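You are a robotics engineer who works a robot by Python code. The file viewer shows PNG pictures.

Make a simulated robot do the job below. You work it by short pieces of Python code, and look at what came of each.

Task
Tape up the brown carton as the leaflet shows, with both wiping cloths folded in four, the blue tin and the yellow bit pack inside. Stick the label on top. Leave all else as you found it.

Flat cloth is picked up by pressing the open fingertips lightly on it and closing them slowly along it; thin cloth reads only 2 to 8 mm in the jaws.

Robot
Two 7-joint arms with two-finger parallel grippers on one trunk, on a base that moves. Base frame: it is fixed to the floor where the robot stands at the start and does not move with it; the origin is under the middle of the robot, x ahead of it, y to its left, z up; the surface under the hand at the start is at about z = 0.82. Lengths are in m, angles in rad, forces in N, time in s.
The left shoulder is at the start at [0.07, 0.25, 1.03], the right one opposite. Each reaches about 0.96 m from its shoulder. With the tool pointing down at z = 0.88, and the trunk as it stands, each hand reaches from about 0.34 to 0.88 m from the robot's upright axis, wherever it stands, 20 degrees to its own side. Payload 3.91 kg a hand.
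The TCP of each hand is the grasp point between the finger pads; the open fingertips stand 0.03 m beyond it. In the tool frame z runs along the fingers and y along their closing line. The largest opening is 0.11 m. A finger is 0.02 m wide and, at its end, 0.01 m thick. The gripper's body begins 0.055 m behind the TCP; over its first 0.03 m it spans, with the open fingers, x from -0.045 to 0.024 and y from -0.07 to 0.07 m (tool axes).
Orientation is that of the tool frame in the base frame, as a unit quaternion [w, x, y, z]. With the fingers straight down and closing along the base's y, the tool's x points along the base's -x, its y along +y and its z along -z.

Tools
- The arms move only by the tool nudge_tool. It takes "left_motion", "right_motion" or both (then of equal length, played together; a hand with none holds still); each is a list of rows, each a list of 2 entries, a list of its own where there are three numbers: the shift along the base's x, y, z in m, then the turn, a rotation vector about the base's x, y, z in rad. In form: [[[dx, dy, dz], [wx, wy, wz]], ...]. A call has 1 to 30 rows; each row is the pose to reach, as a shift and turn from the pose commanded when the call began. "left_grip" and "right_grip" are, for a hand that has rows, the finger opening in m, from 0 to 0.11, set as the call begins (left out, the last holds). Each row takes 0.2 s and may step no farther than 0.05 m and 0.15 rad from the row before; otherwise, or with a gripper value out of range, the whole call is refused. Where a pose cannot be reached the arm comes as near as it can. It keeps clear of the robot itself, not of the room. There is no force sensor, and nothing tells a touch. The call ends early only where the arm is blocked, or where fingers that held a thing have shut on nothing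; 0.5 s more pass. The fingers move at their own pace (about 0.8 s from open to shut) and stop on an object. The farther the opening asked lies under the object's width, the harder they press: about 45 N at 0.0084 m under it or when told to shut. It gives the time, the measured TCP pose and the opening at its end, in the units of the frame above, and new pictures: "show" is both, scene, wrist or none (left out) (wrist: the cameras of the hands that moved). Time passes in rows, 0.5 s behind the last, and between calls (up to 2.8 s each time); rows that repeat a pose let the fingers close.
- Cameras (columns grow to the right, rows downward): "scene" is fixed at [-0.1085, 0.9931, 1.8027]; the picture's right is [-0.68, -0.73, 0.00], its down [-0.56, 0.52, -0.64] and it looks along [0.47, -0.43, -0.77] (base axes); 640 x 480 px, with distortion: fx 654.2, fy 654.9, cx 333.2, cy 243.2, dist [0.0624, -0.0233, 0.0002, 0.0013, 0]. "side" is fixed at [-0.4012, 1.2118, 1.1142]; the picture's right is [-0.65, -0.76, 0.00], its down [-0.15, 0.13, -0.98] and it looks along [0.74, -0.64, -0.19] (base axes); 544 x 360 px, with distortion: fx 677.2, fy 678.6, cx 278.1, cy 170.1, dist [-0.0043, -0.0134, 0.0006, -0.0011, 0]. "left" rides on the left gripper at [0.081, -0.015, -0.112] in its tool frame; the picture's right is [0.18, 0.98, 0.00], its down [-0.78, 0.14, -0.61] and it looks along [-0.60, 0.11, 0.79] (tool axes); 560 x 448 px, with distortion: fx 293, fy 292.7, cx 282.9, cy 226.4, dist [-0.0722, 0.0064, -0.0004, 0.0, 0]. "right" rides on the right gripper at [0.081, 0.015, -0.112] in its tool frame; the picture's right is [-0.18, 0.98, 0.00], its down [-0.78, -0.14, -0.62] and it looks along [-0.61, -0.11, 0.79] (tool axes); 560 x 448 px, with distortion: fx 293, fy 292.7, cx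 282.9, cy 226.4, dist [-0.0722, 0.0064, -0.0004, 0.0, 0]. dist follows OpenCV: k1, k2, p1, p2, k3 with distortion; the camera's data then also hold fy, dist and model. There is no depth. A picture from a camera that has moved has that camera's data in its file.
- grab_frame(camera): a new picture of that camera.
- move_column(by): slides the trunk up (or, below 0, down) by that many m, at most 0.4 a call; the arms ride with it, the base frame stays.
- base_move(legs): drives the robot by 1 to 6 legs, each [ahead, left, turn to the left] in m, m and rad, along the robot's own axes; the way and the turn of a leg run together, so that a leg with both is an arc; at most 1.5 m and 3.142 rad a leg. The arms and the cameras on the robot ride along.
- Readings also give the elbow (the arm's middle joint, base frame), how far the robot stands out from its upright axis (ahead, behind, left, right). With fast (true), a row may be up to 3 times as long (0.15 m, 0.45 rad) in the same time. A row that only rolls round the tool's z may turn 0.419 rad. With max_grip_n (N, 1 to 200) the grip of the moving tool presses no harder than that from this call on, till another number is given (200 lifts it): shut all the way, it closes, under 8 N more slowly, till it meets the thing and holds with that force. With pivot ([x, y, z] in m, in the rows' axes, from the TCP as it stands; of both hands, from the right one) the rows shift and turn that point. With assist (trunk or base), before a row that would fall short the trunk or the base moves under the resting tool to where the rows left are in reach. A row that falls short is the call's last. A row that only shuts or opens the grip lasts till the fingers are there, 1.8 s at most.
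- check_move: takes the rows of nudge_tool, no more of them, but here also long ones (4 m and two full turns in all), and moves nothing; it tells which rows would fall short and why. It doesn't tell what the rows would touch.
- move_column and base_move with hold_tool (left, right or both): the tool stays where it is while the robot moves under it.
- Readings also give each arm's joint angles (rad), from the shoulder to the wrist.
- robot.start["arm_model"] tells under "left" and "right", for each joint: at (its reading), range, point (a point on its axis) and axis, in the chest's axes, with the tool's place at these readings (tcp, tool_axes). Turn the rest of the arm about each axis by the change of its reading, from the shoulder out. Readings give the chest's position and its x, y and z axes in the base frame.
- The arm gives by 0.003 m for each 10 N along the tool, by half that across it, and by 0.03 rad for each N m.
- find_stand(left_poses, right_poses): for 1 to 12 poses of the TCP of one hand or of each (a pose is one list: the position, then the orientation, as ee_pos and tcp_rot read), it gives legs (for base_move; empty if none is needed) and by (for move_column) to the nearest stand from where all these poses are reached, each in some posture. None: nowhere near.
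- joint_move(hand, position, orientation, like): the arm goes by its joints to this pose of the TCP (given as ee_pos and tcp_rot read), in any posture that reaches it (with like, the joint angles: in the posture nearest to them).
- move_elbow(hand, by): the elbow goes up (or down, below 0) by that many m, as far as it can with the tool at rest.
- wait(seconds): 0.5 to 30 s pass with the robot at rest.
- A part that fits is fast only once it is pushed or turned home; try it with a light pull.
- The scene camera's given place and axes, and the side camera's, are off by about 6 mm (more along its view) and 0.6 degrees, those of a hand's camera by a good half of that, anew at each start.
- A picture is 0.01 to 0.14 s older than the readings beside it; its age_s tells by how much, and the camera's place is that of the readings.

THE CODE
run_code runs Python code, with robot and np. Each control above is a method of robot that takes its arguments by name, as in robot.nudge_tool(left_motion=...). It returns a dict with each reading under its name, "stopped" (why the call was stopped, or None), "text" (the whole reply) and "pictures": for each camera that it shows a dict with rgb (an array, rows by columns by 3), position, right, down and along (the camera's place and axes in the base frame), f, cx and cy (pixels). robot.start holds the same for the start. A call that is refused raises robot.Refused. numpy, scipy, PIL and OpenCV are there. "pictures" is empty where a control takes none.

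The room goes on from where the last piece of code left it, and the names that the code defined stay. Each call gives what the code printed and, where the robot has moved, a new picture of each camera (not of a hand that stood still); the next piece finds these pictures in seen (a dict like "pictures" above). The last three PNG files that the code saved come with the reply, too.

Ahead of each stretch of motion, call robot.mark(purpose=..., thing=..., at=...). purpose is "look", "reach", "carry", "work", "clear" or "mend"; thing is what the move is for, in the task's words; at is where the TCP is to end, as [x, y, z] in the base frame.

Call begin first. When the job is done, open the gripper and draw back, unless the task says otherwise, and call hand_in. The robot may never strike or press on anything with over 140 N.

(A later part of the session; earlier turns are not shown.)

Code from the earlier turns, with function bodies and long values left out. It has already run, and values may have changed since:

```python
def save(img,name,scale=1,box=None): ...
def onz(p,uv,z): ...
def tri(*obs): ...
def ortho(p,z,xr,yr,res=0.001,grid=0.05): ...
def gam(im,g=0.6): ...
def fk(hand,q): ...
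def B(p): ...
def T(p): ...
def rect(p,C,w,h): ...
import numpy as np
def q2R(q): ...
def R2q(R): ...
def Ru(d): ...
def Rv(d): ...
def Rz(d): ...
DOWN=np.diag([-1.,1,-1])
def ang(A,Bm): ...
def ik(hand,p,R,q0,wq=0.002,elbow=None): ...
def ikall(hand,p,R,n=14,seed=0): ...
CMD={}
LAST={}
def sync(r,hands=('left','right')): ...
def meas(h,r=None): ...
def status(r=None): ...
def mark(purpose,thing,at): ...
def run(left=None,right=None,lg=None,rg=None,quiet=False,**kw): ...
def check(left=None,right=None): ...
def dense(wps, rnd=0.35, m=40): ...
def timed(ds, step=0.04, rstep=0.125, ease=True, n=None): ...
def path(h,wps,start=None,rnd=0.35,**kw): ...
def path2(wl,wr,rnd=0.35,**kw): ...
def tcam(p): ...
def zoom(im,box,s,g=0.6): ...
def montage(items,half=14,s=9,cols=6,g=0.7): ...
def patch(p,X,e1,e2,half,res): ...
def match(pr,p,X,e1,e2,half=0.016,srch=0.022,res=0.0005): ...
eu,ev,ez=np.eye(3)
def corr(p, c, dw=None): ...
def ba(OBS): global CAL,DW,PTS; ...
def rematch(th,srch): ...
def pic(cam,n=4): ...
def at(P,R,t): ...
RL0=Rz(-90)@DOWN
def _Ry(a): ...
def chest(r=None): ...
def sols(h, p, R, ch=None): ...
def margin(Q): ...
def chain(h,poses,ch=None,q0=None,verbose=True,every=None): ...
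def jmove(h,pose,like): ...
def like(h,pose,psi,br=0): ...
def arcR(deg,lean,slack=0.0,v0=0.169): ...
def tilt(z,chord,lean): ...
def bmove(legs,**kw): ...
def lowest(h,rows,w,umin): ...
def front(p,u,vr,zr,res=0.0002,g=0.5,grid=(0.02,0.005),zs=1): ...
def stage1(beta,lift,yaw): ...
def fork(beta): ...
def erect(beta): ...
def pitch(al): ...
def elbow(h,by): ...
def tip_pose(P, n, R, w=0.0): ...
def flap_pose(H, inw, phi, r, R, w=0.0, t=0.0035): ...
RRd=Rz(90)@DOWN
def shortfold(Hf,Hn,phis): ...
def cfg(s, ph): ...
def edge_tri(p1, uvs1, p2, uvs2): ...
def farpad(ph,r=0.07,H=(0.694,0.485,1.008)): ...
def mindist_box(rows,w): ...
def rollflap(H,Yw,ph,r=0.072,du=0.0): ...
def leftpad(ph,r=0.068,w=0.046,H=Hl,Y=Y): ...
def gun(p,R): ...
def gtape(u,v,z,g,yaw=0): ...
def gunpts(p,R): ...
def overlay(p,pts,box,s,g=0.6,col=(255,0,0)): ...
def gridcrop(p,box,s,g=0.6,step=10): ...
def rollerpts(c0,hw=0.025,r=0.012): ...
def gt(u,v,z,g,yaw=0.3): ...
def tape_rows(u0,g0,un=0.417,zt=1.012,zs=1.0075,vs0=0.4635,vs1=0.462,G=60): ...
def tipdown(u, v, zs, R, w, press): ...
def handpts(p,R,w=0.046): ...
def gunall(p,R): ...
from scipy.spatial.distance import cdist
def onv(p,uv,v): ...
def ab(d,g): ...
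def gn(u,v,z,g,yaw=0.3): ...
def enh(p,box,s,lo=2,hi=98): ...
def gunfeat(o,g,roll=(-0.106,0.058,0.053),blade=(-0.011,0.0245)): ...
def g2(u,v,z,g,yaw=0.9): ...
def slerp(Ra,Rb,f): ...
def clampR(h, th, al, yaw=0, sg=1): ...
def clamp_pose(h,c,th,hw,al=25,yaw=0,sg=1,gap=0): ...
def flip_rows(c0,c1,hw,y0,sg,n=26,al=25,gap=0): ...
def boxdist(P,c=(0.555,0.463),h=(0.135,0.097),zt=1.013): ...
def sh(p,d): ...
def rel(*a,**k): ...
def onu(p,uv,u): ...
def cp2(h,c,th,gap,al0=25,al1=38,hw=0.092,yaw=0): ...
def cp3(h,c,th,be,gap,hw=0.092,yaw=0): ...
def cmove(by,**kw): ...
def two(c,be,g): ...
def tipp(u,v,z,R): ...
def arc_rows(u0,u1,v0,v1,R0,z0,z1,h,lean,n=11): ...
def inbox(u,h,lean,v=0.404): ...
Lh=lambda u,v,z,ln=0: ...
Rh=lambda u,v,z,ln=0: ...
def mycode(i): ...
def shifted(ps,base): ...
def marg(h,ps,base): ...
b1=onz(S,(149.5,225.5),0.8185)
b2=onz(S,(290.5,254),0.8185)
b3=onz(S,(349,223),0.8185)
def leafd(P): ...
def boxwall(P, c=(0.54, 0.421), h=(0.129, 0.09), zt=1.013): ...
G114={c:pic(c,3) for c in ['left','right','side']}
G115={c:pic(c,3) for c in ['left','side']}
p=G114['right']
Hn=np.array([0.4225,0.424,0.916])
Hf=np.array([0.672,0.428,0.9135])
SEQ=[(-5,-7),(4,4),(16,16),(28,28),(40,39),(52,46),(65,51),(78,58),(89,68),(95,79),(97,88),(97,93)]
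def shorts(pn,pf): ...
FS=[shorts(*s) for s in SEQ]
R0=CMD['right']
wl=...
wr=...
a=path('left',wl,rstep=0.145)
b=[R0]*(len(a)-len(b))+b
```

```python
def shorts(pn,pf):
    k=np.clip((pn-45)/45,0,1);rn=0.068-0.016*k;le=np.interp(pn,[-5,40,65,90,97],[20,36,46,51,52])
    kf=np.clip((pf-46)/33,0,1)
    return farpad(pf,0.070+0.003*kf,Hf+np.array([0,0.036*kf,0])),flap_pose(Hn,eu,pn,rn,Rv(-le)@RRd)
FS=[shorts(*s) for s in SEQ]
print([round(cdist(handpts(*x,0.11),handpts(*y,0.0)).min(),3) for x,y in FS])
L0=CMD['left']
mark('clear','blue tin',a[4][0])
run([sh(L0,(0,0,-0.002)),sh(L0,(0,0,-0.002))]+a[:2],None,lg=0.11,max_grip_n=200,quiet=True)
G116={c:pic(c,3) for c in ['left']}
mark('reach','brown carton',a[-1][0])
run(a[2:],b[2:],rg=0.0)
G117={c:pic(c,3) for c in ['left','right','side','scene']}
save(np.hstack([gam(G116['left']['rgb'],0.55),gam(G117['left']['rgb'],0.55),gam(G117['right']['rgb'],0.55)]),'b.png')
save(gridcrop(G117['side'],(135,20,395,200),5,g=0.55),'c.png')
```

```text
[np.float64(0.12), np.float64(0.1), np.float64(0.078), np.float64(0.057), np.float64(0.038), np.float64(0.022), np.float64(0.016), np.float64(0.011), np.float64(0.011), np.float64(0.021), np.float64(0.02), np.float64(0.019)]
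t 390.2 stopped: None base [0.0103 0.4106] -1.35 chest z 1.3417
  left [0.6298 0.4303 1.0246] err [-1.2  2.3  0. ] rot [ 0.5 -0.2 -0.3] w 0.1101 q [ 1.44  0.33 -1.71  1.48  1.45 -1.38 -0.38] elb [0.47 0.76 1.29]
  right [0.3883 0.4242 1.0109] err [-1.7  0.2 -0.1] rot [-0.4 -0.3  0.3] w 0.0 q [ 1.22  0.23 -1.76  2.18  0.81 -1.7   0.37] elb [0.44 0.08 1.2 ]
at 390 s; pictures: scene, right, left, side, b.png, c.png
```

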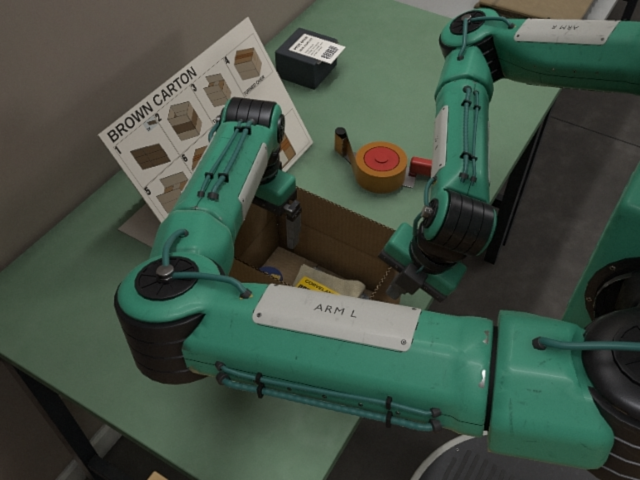

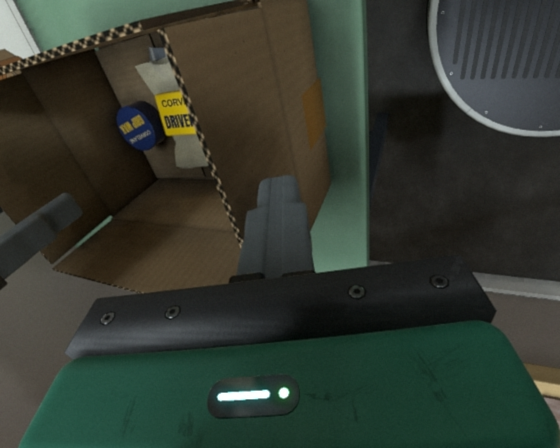

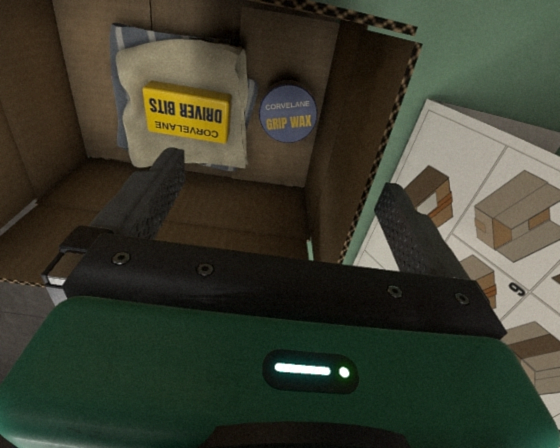

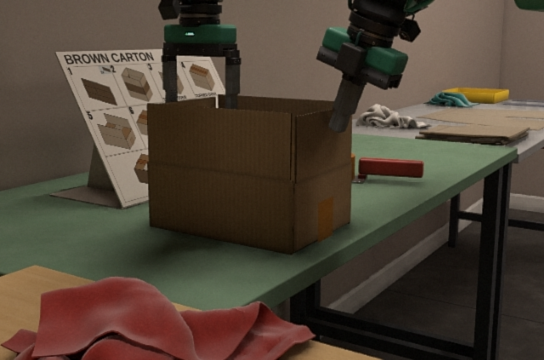

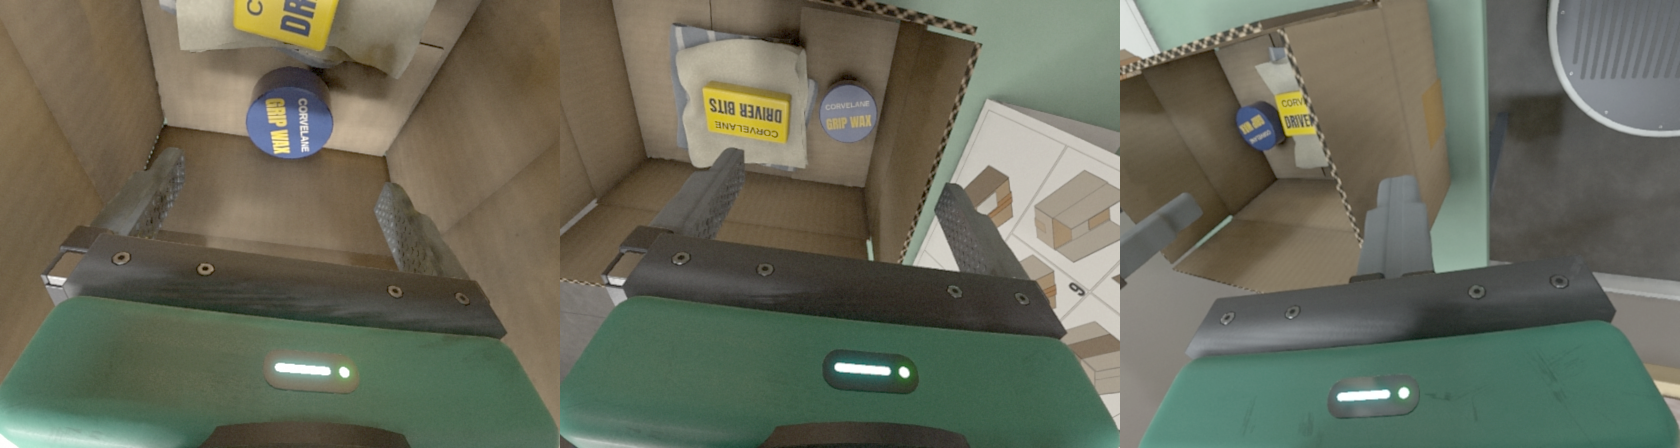

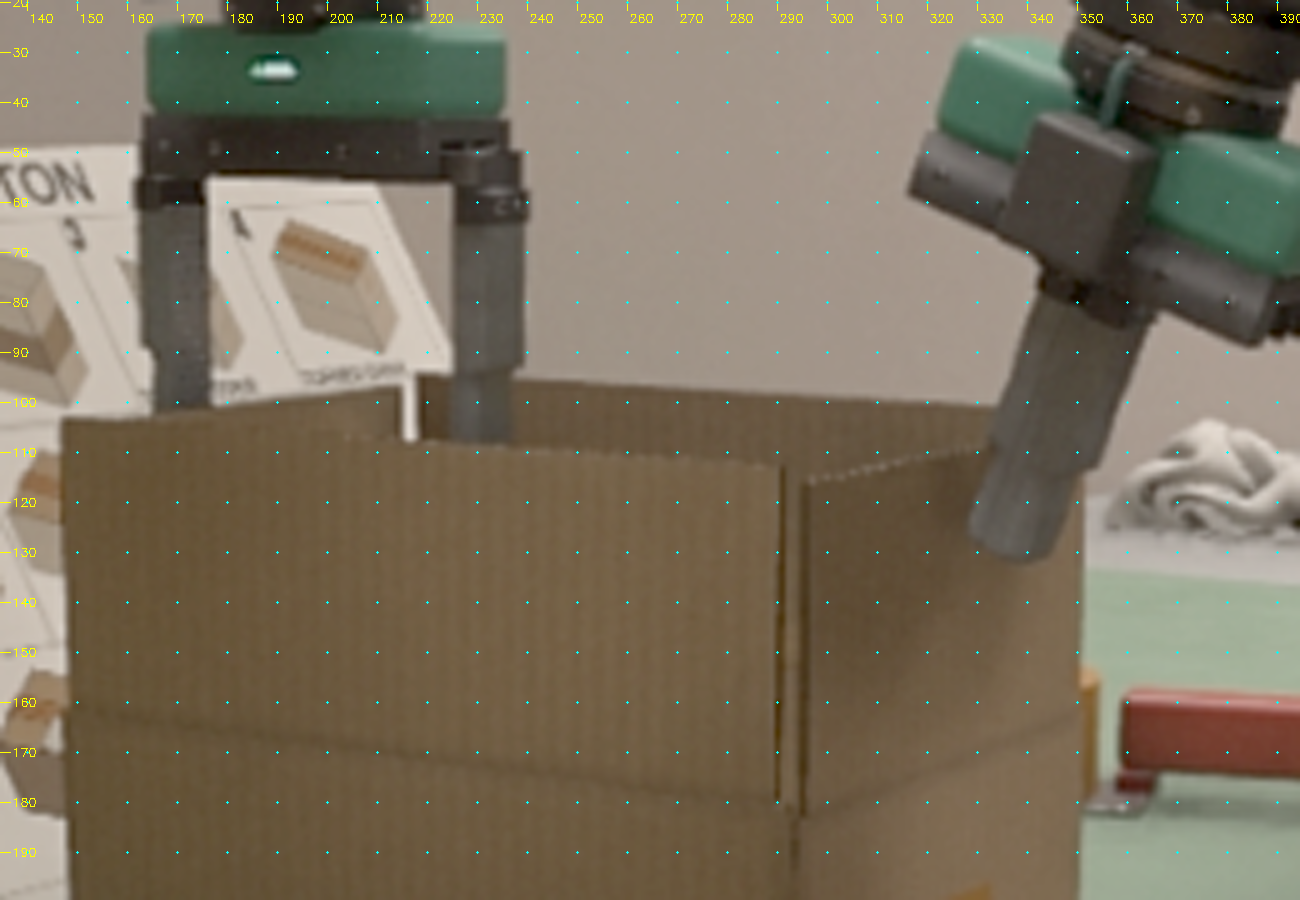

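```python
mark('work','brown carton',FS[-1][0][0])
run([f[0] for f in FS[:6]],[f[1] for f in FS[:6]])
G118={c:pic(c,3) for c in ['left','right','side']}
save(np.hstack([gam(G118['left']['rgb'],0.55),gam(G118['right']['rgb'],0.55)]),'b.png',1.4)
save(gridcrop(G118['side'],(135,40,395,265),5,g=0.55),'c.png')
```

```text
t 391.9 stopped: None base [0.0103 0.4106] -1.35 chest z 1.3416
  left [0.5686 0.4303 0.9954] err [-0.5  2.3  0.8] rot [ 0.2 -0.7 -0.2] w 0.1101 q [ 1.41  0.37 -1.76  1.67  1.38 -1.34 -0.22] elb [0.47 0.78 1.28]
  right [0.4505 0.425  0.9837] err [-1.8  1.   1.5] rot [-0.2 -0.6  0.2] w 0.0 q [ 1.23  0.21 -1.93  2.09  0.4  -1.69  0.42] elb [0.45 0.09 1.2 ]
at 392 s; pictures: scene, right, left, side, b.png, c.png
```

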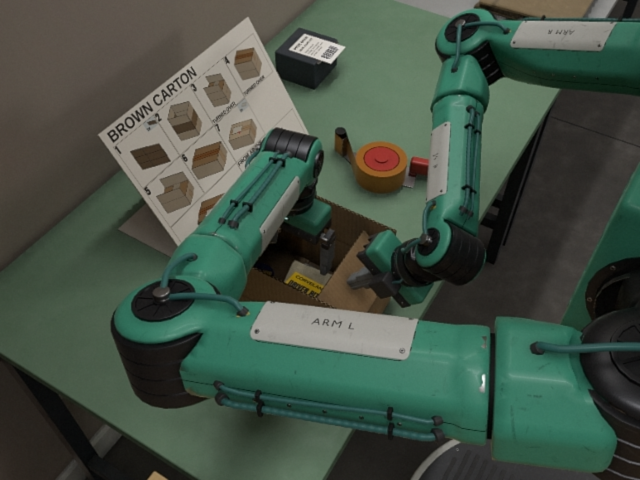

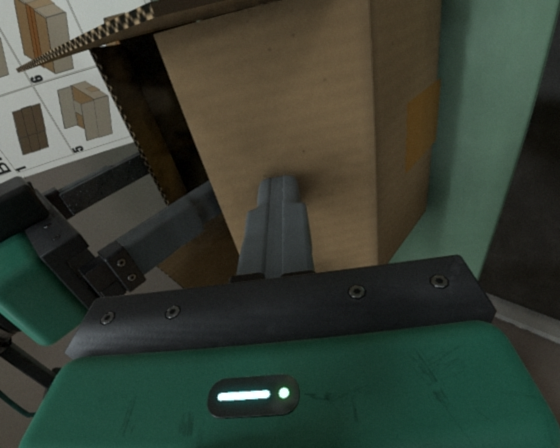

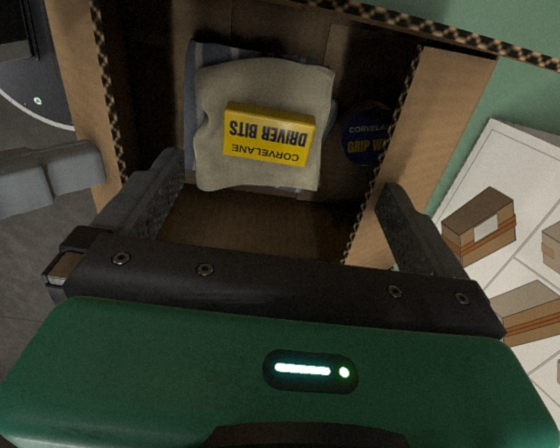

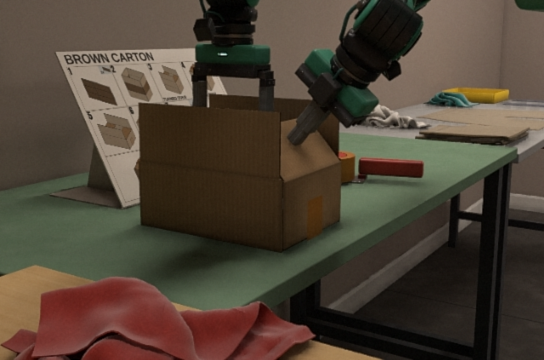

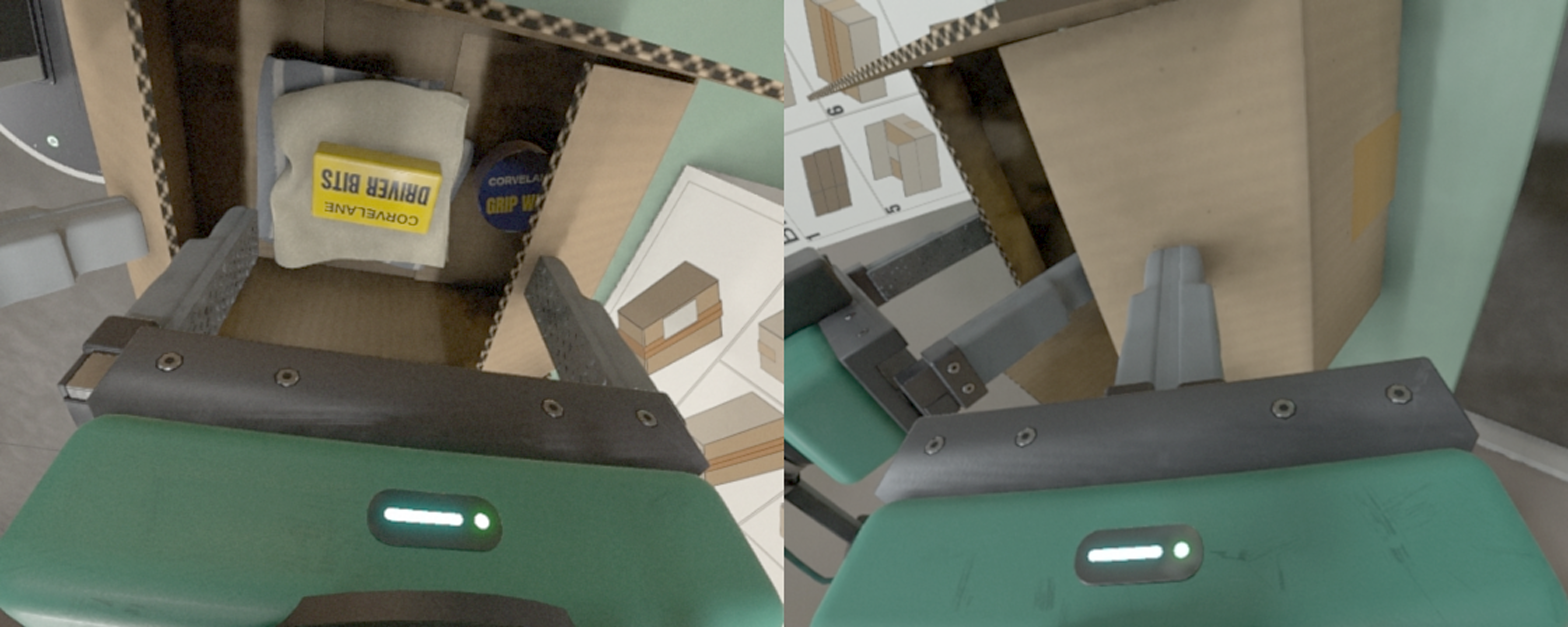

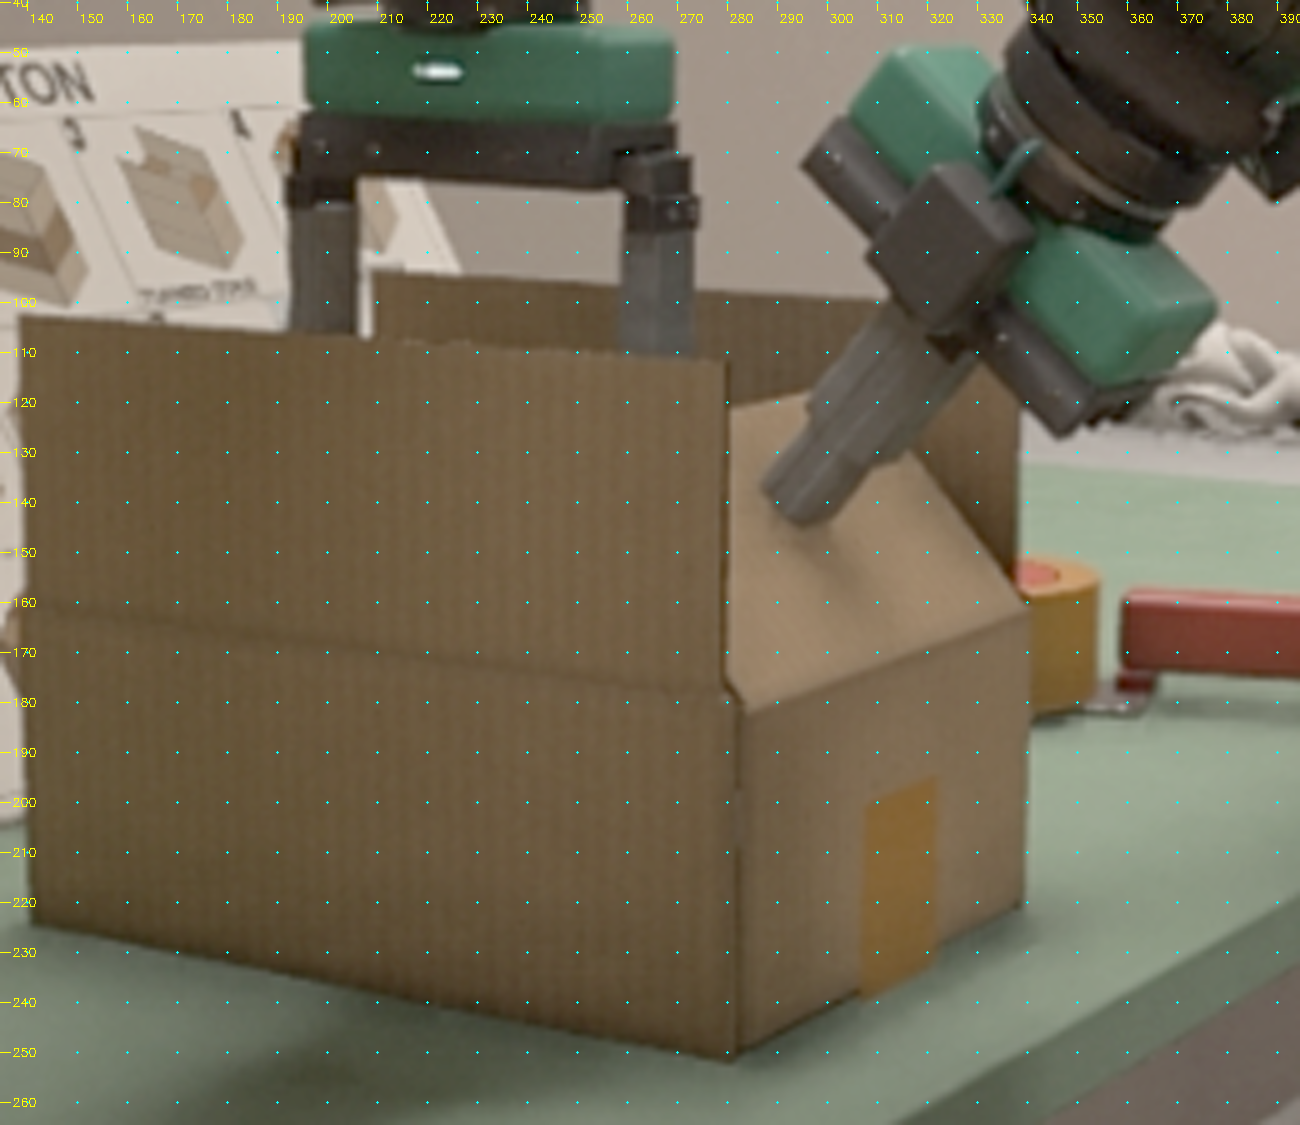

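```python
S=G118['side']
c1=onz(S,(140.5,224),0.8185);c2=onz(S,(280.5,252),0.8185);c3=onz(S,(339,221),0.8185);print(c1.round(4),c2.round(4),c3.round(4))
print('shift',(c1-b1).round(4),(c2-b2).round(4),(c3-b3).round(4))
print('near tip',edge_tri(G118['left'],[(96,10),(122,175)],G118['right'],[(156,36),(236,255)]))
print('far tip',edge_tri(G118['left'],[(421,45),(345,263)],G118['right'],[(95,50),(165,203)]))
print('near hinge R',[onz(G118['right'],uv,0.9195).round(4) for uv in [(369,5),(377,255)]])
print('far hinge L',[onz(G118['left'],uv,0.917).round(4) for uv in [(496,57),(428,210)]])
```

```text
[0.6979 0.5125 0.8185] [0.4344 0.513  0.8185] [0.4397 0.3282 0.8185]
shift [0.0181 0.0012 0.    ] [ 0.0162 -0.      0.    ] [ 0.019 -0.002  0.   ]
near tip (array([0.492 , 0.4297, 0.9894]), array([-0.0061,  1.    ,  0.0005]))
far tip (array([0.6144, 0.435 , 0.975 ]), array([-0.0647,  0.9974,  0.0317]))
near hinge R [array([0.4378, 0.3466, 0.9195]), array([0.4325, 0.4898, 0.9195])]
far hinge L [array([0.6848, 0.5096, 0.917 ]), array([0.6948, 0.3967, 0.917 ])]
at 392 s; pictures: none, as the robot has not moved
```

```python
Hn=np.array([0.4385,0.424,0.916]);Hf=np.array([0.690,0.428,0.9135])
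def shorts2(pn,rn,pf,rf,dv):
    le=np.interp(pn,[37,50,65,90,97],[41,43,46,51,52])
    return farpad(pf,rf,Hf+np.array([0,dv,0])),flap_pose(Hn,eu,pn,rn,Rv(-le)@RRd)
FS=[shorts2(*s) for s in [(41,0.069,52,0.074,0),(49,0.069,51,0.064,0.002),(61,0.065,52,0.062,0.008),(75,0.059,57,0.063,0.018),(87,0.054,67,0.068,0.028),(95,0.052,78,0.072,0.035),(97,0.052,87,0.073,0.036),(97,0.052,93,0.073,0.036)]]
print([(x[0].round(3).tolist(),y[0].round(3).tolist(),round(cdist(handpts(*x,0.11),handpts(*y,0.0)).min(),3)) for x,y in FS])
run([f[0] for f in FS],[f[1] for f in FS])
G119={c:pic(c,3) for c in ['left','right','side']}
save(np.hstack([gam(G119['left']['rgb'],0.55),gam(G119['right']['rgb'],0.55)]),'b.png',1.4)
save(gridcrop(G119['side'],(125,40,385,265),5,g=0.55),'c.png')
```

```text
[([0.579, 0.428, 0.992], [0.46, 0.424, 0.993], np.float64(0.027)), ([0.587, 0.43, 0.986], [0.468, 0.424, 0.986], np.float64(0.028)), ([0.588, 0.436, 0.984], [0.472, 0.424, 0.974], np.float64(0.022)), ([0.584, 0.446, 0.981], [0.473, 0.424, 0.959], np.float64(0.014)), ([0.574, 0.456, 0.973], [0.472, 0.424, 0.948], np.float64(0.014)), ([0.565, 0.463, 0.962], [0.471, 0.424, 0.94], np.float64(0.019)), ([0.562, 0.464, 0.951], [0.471, 0.424, 0.939], np.float64(0.02)), ([0.562, 0.464, 0.943], [0.471, 0.424, 0.939], np.float64(0.021))]
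t 393.9 stopped: None base [0.0102 0.4107] -1.35 chest z 1.3424
  left [0.5672 0.4653 0.9432] err [5.3 1.3 0. ] rot [-0.  -2.9  1.8] w 0.1077 q [ 1.34  0.44 -1.82  1.68  1.26 -1.25 -0.2 ] elb [0.45 0.8  1.25]
  right [0.4621 0.4291 0.9459] err [-9.1  5.1  7.3] rot [ 0.4 -0.3  0.6] w 0.0 q [ 1.18  0.17 -2.06  2.    0.14 -1.7   0.5 ] elb [0.44 0.1  1.18]
at 394 s; pictures: scene, right, left, side, b.png, c.png
```

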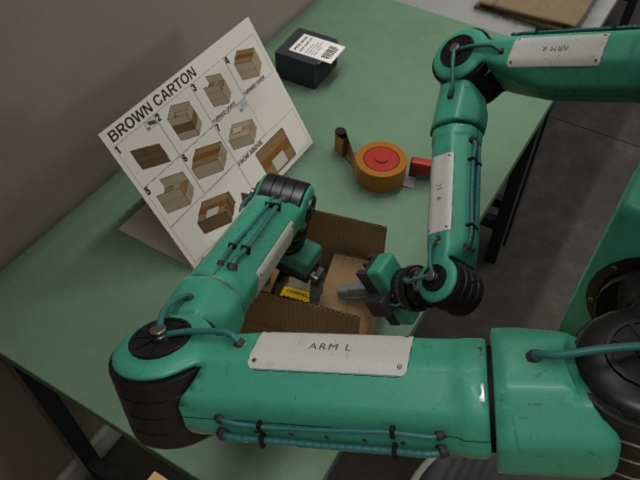

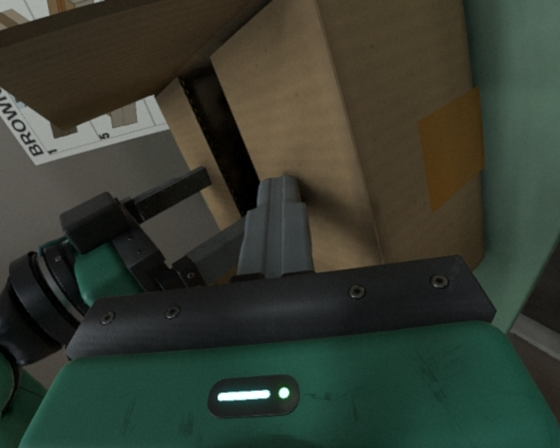

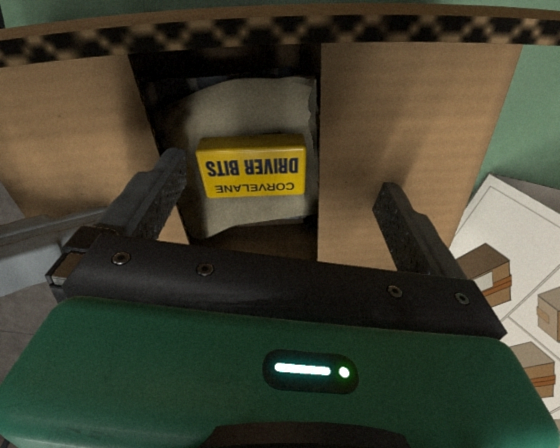

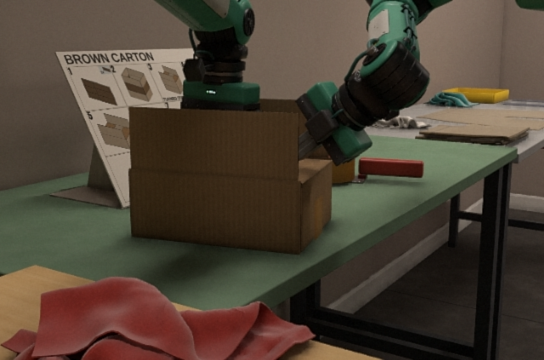

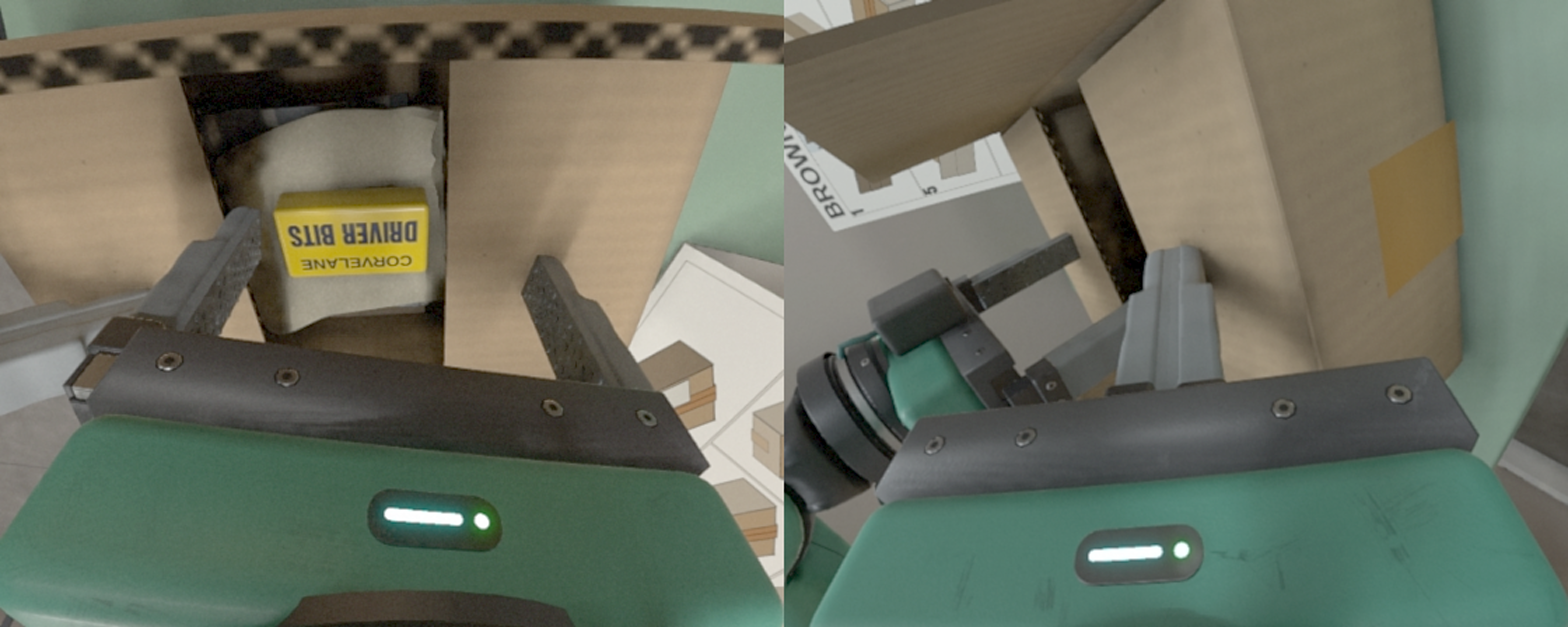

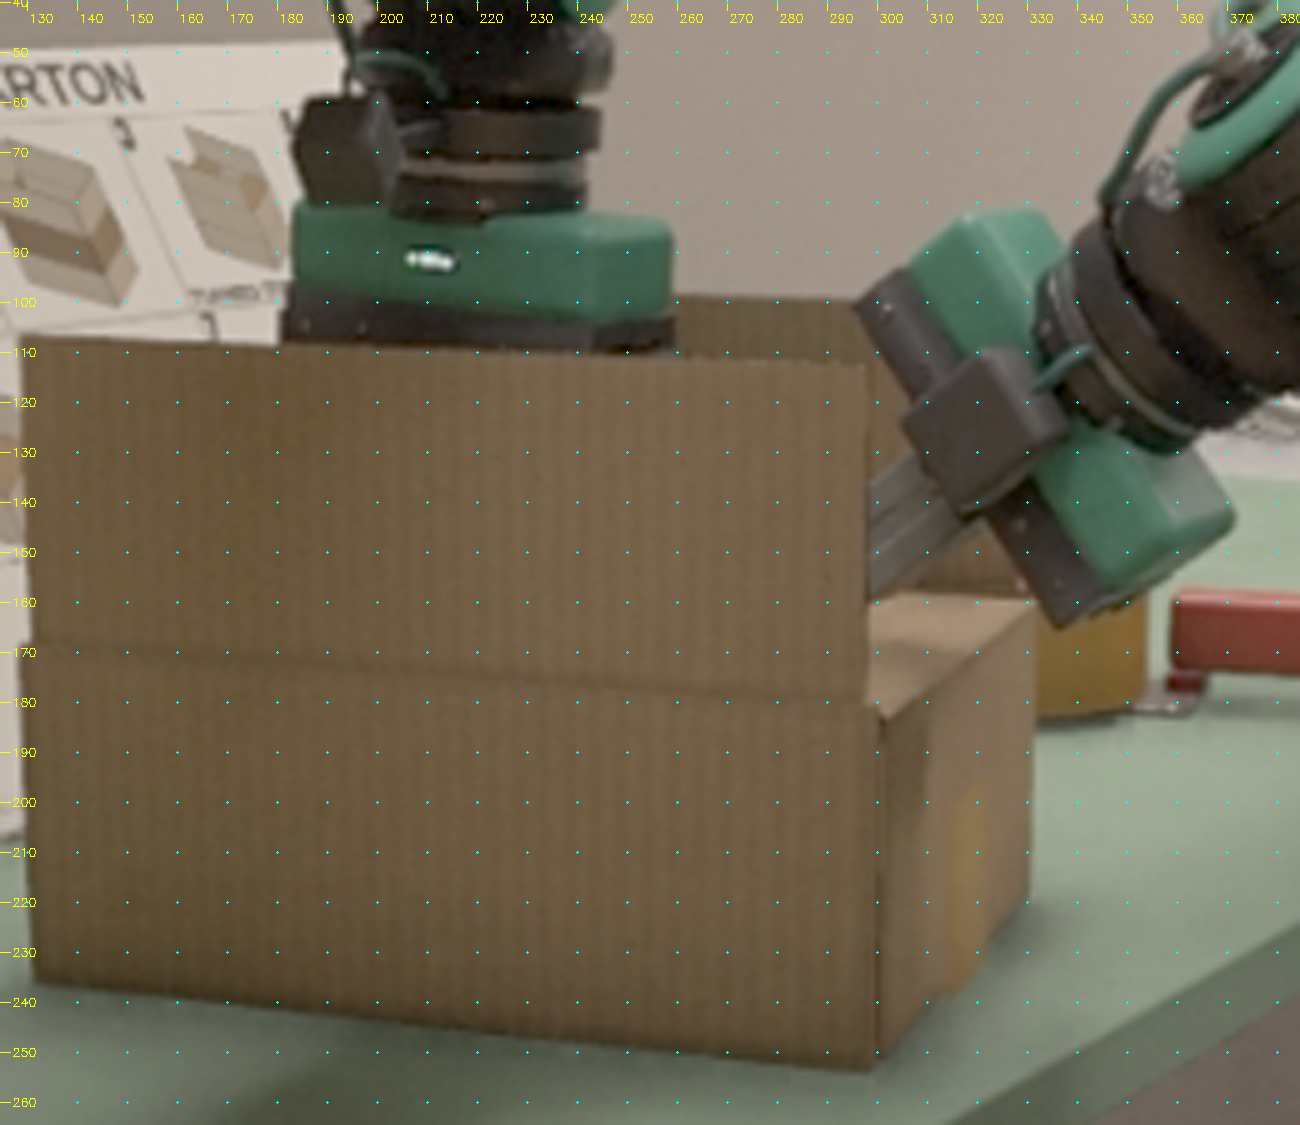

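```python
print(LAST['r']['text'][:600])
g={c:pic(c,10) for c in ['left','right','side','scene']};G119=g
save(np.hstack([gridcrop(g['left'],(40,110,220,290),5,g=0.5),gridcrop(g['right'],(170,130,350,310),5,g=0.5)]),'a.png')
save(gridcrop(g['scene'],(260,210,420,340),8,g=0.55),'b.png')
S=g['side']
c1=onz(S,(131,236),0.8185);c2=onz(S,(299,253.5),0.8185);c3=onz(S,(330,219),0.8185);print(c1.round(4),c2.round(4),c3.round(4),np.degrees(np.arctan2(*(c1-c2)[1::-1])),np.degrees(np.arctan2(*(c2-c3)[1::-1]))-90)
print('near tip',edge_tri(g['left'],[(129,55),(189,243)],g['right'],[(210,56),(258,180)]))
print('far tip',edge_tri(g['left'],[(321,45),(318,258)],g['right'],[(178,78),(240,213)]))
```

```text
clock: 393.9
left_ee_pos: [0.4138, 0.6058, 0.9432]
left_tcp_rot: [0.015, 0.587, 0.809, 0.02]
left_gripper_width: 0.1077
left_joint angles: [1.34, 0.436, -1.817, 1.677, 1.258, -1.248, -0.195]
left_elbow: [0.208, 0.895, 1.2539]
right_ee_pos: [0.3231, 0.5415, 0.9459]
right_tcp_rot: [-0.356, 0.72, -0.536, 0.26]
right_gripper_width: 0.0
right_joint angles: [1.176, 0.166, -2.059, 1.995, 0.14, -1.702, 0.497]
right_elbow: [0.393, 0.2201, 1.181]
left joints allow a turn about the tool's z of: [2.793, -3.84]
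right joints allow a turn about the tool's z of: [3.84, -4.014]
trunk travel left (down, up): [-
[0.6637 0.5683 0.8185] [0.4094 0.505  0.8185] [0.4577 0.3253 0.8185] 13.976004200947937 15.046129112132007
near tip (array([0.5193, 0.4223, 0.9236]), array([-0.2489,  0.9685,  0.0027]))
far tip (array([0.5947, 0.4409, 0.919 ]), array([-0.2632,  0.9646, -0.0151]))
at 394 s; pictures: a.png, b.png
```

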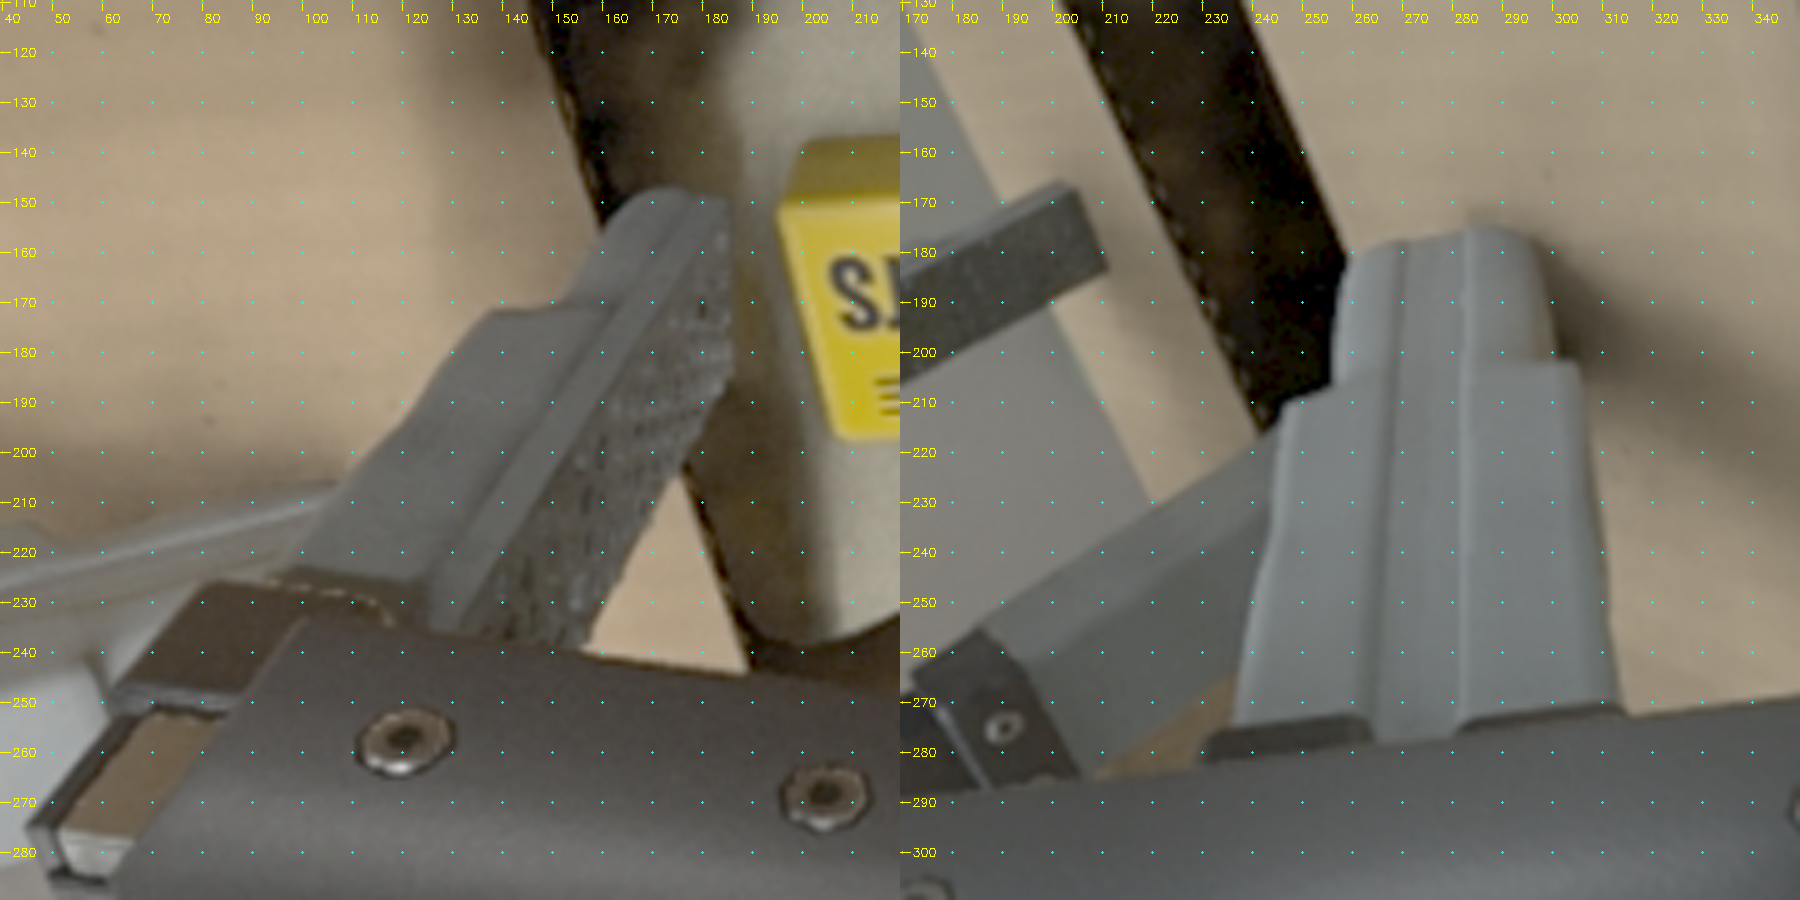

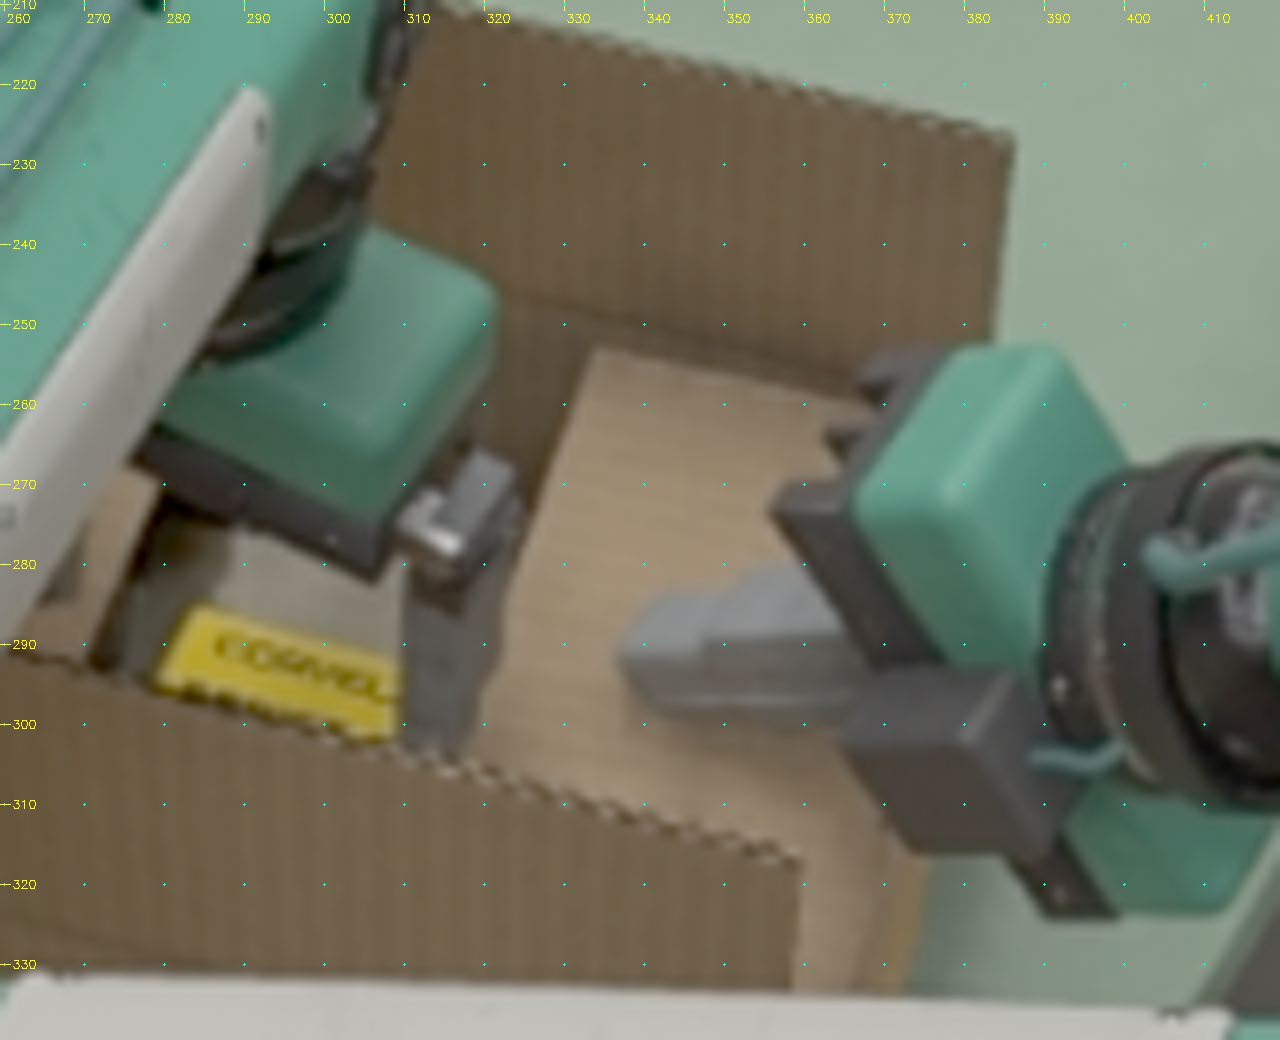

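```python
L0=CMD['left'];R0=CMD['right']
print(check([L0],[R0])['text'])
print(check([sh(L0,(-0.01,0,0))],[R0])['text'])
print(check([sh(L0,(-0.02,0,0))],[R0])['text'])
print(check([sh(L0,(-0.03,0,0))],[R0])['text'])
print(LAST['r']['text'][600:])
```

```text
every row is in reach
every row is in reach
every row is in reach
every row is in reach
every row is in reach
every row is in reach
every row is in reach
every row is in reach
0.777, 0.163]
robot x, y, heading: [-0.1055, 0.397, 0.261]
stands out: [0.63, 0.29, 0.48, 0.38]
chest position: [-0.0984, 0.3976, 1.3424]
chest axes: [[0.9657, 0.2596, -0.0034], [-0.2596, 0.9657, -0.0005], [0.0031, 0.0014, 1.0]]
at 394 s; pictures: scene, side
```

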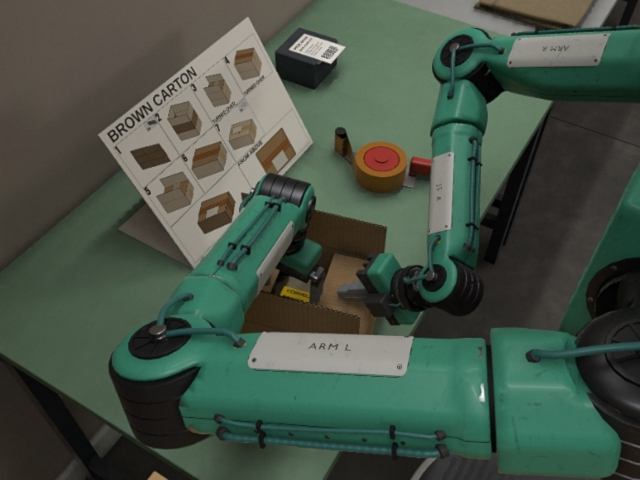

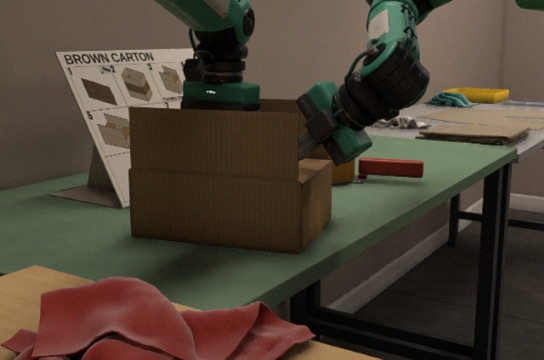

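```python
Rr_=CMD['right'][1]
a=[(np.array(p),RL0) for p in [(0.565,0.464,0.946),(0.566,0.464,0.953),(0.565,0.464,0.957),(0.559,0.463,0.957),(0.552,0.462,0.956),(0.550,0.462,0.950),(0.550,0.462,0.944)]]
b=[(np.array(p),Rr_) for p in [(0.465,0.426,0.944),(0.463,0.426,0.944),(0.463,0.426,0.941),(0.463,0.426,0.940),(0.463,0.426,0.940),(0.463,0.426,0.940),(0.463,0.426,0.940)]]
mark('mend','brown carton',a[-1][0])
run(a,b)
G120={c:pic(c,3) for c in ['left','right','side','scene']}
save(np.hstack([gam(G120['left']['rgb'],0.55),gam(G120['right']['rgb'],0.55)]),'b.png',1.4)
save(gridcrop(G120['side'],(125,40,385,265),5,g=0.55),'c.png')
```

```text
t 395.9 stopped: None base [0.0103 0.4106] -1.35 chest z 1.3419
  left [0.5479 0.4638 0.9449] err [-2.1  1.8  0.9] rot [ 0.5 -0.6 -0.2] w 0.1101 q [ 1.34  0.44 -1.81  1.71  1.29 -1.28 -0.21] elb [0.45 0.8  1.25]
  right [0.4607 0.4278 0.9417] err [-2.3  1.8  1.7] rot [-0.3 -0.6 -0.2] w 0.0 q [ 1.18  0.16 -2.07  1.99  0.14 -1.72  0.51] elb [0.44 0.1  1.18]
at 396 s; pictures: scene, right, left, side, b.png, c.png
```

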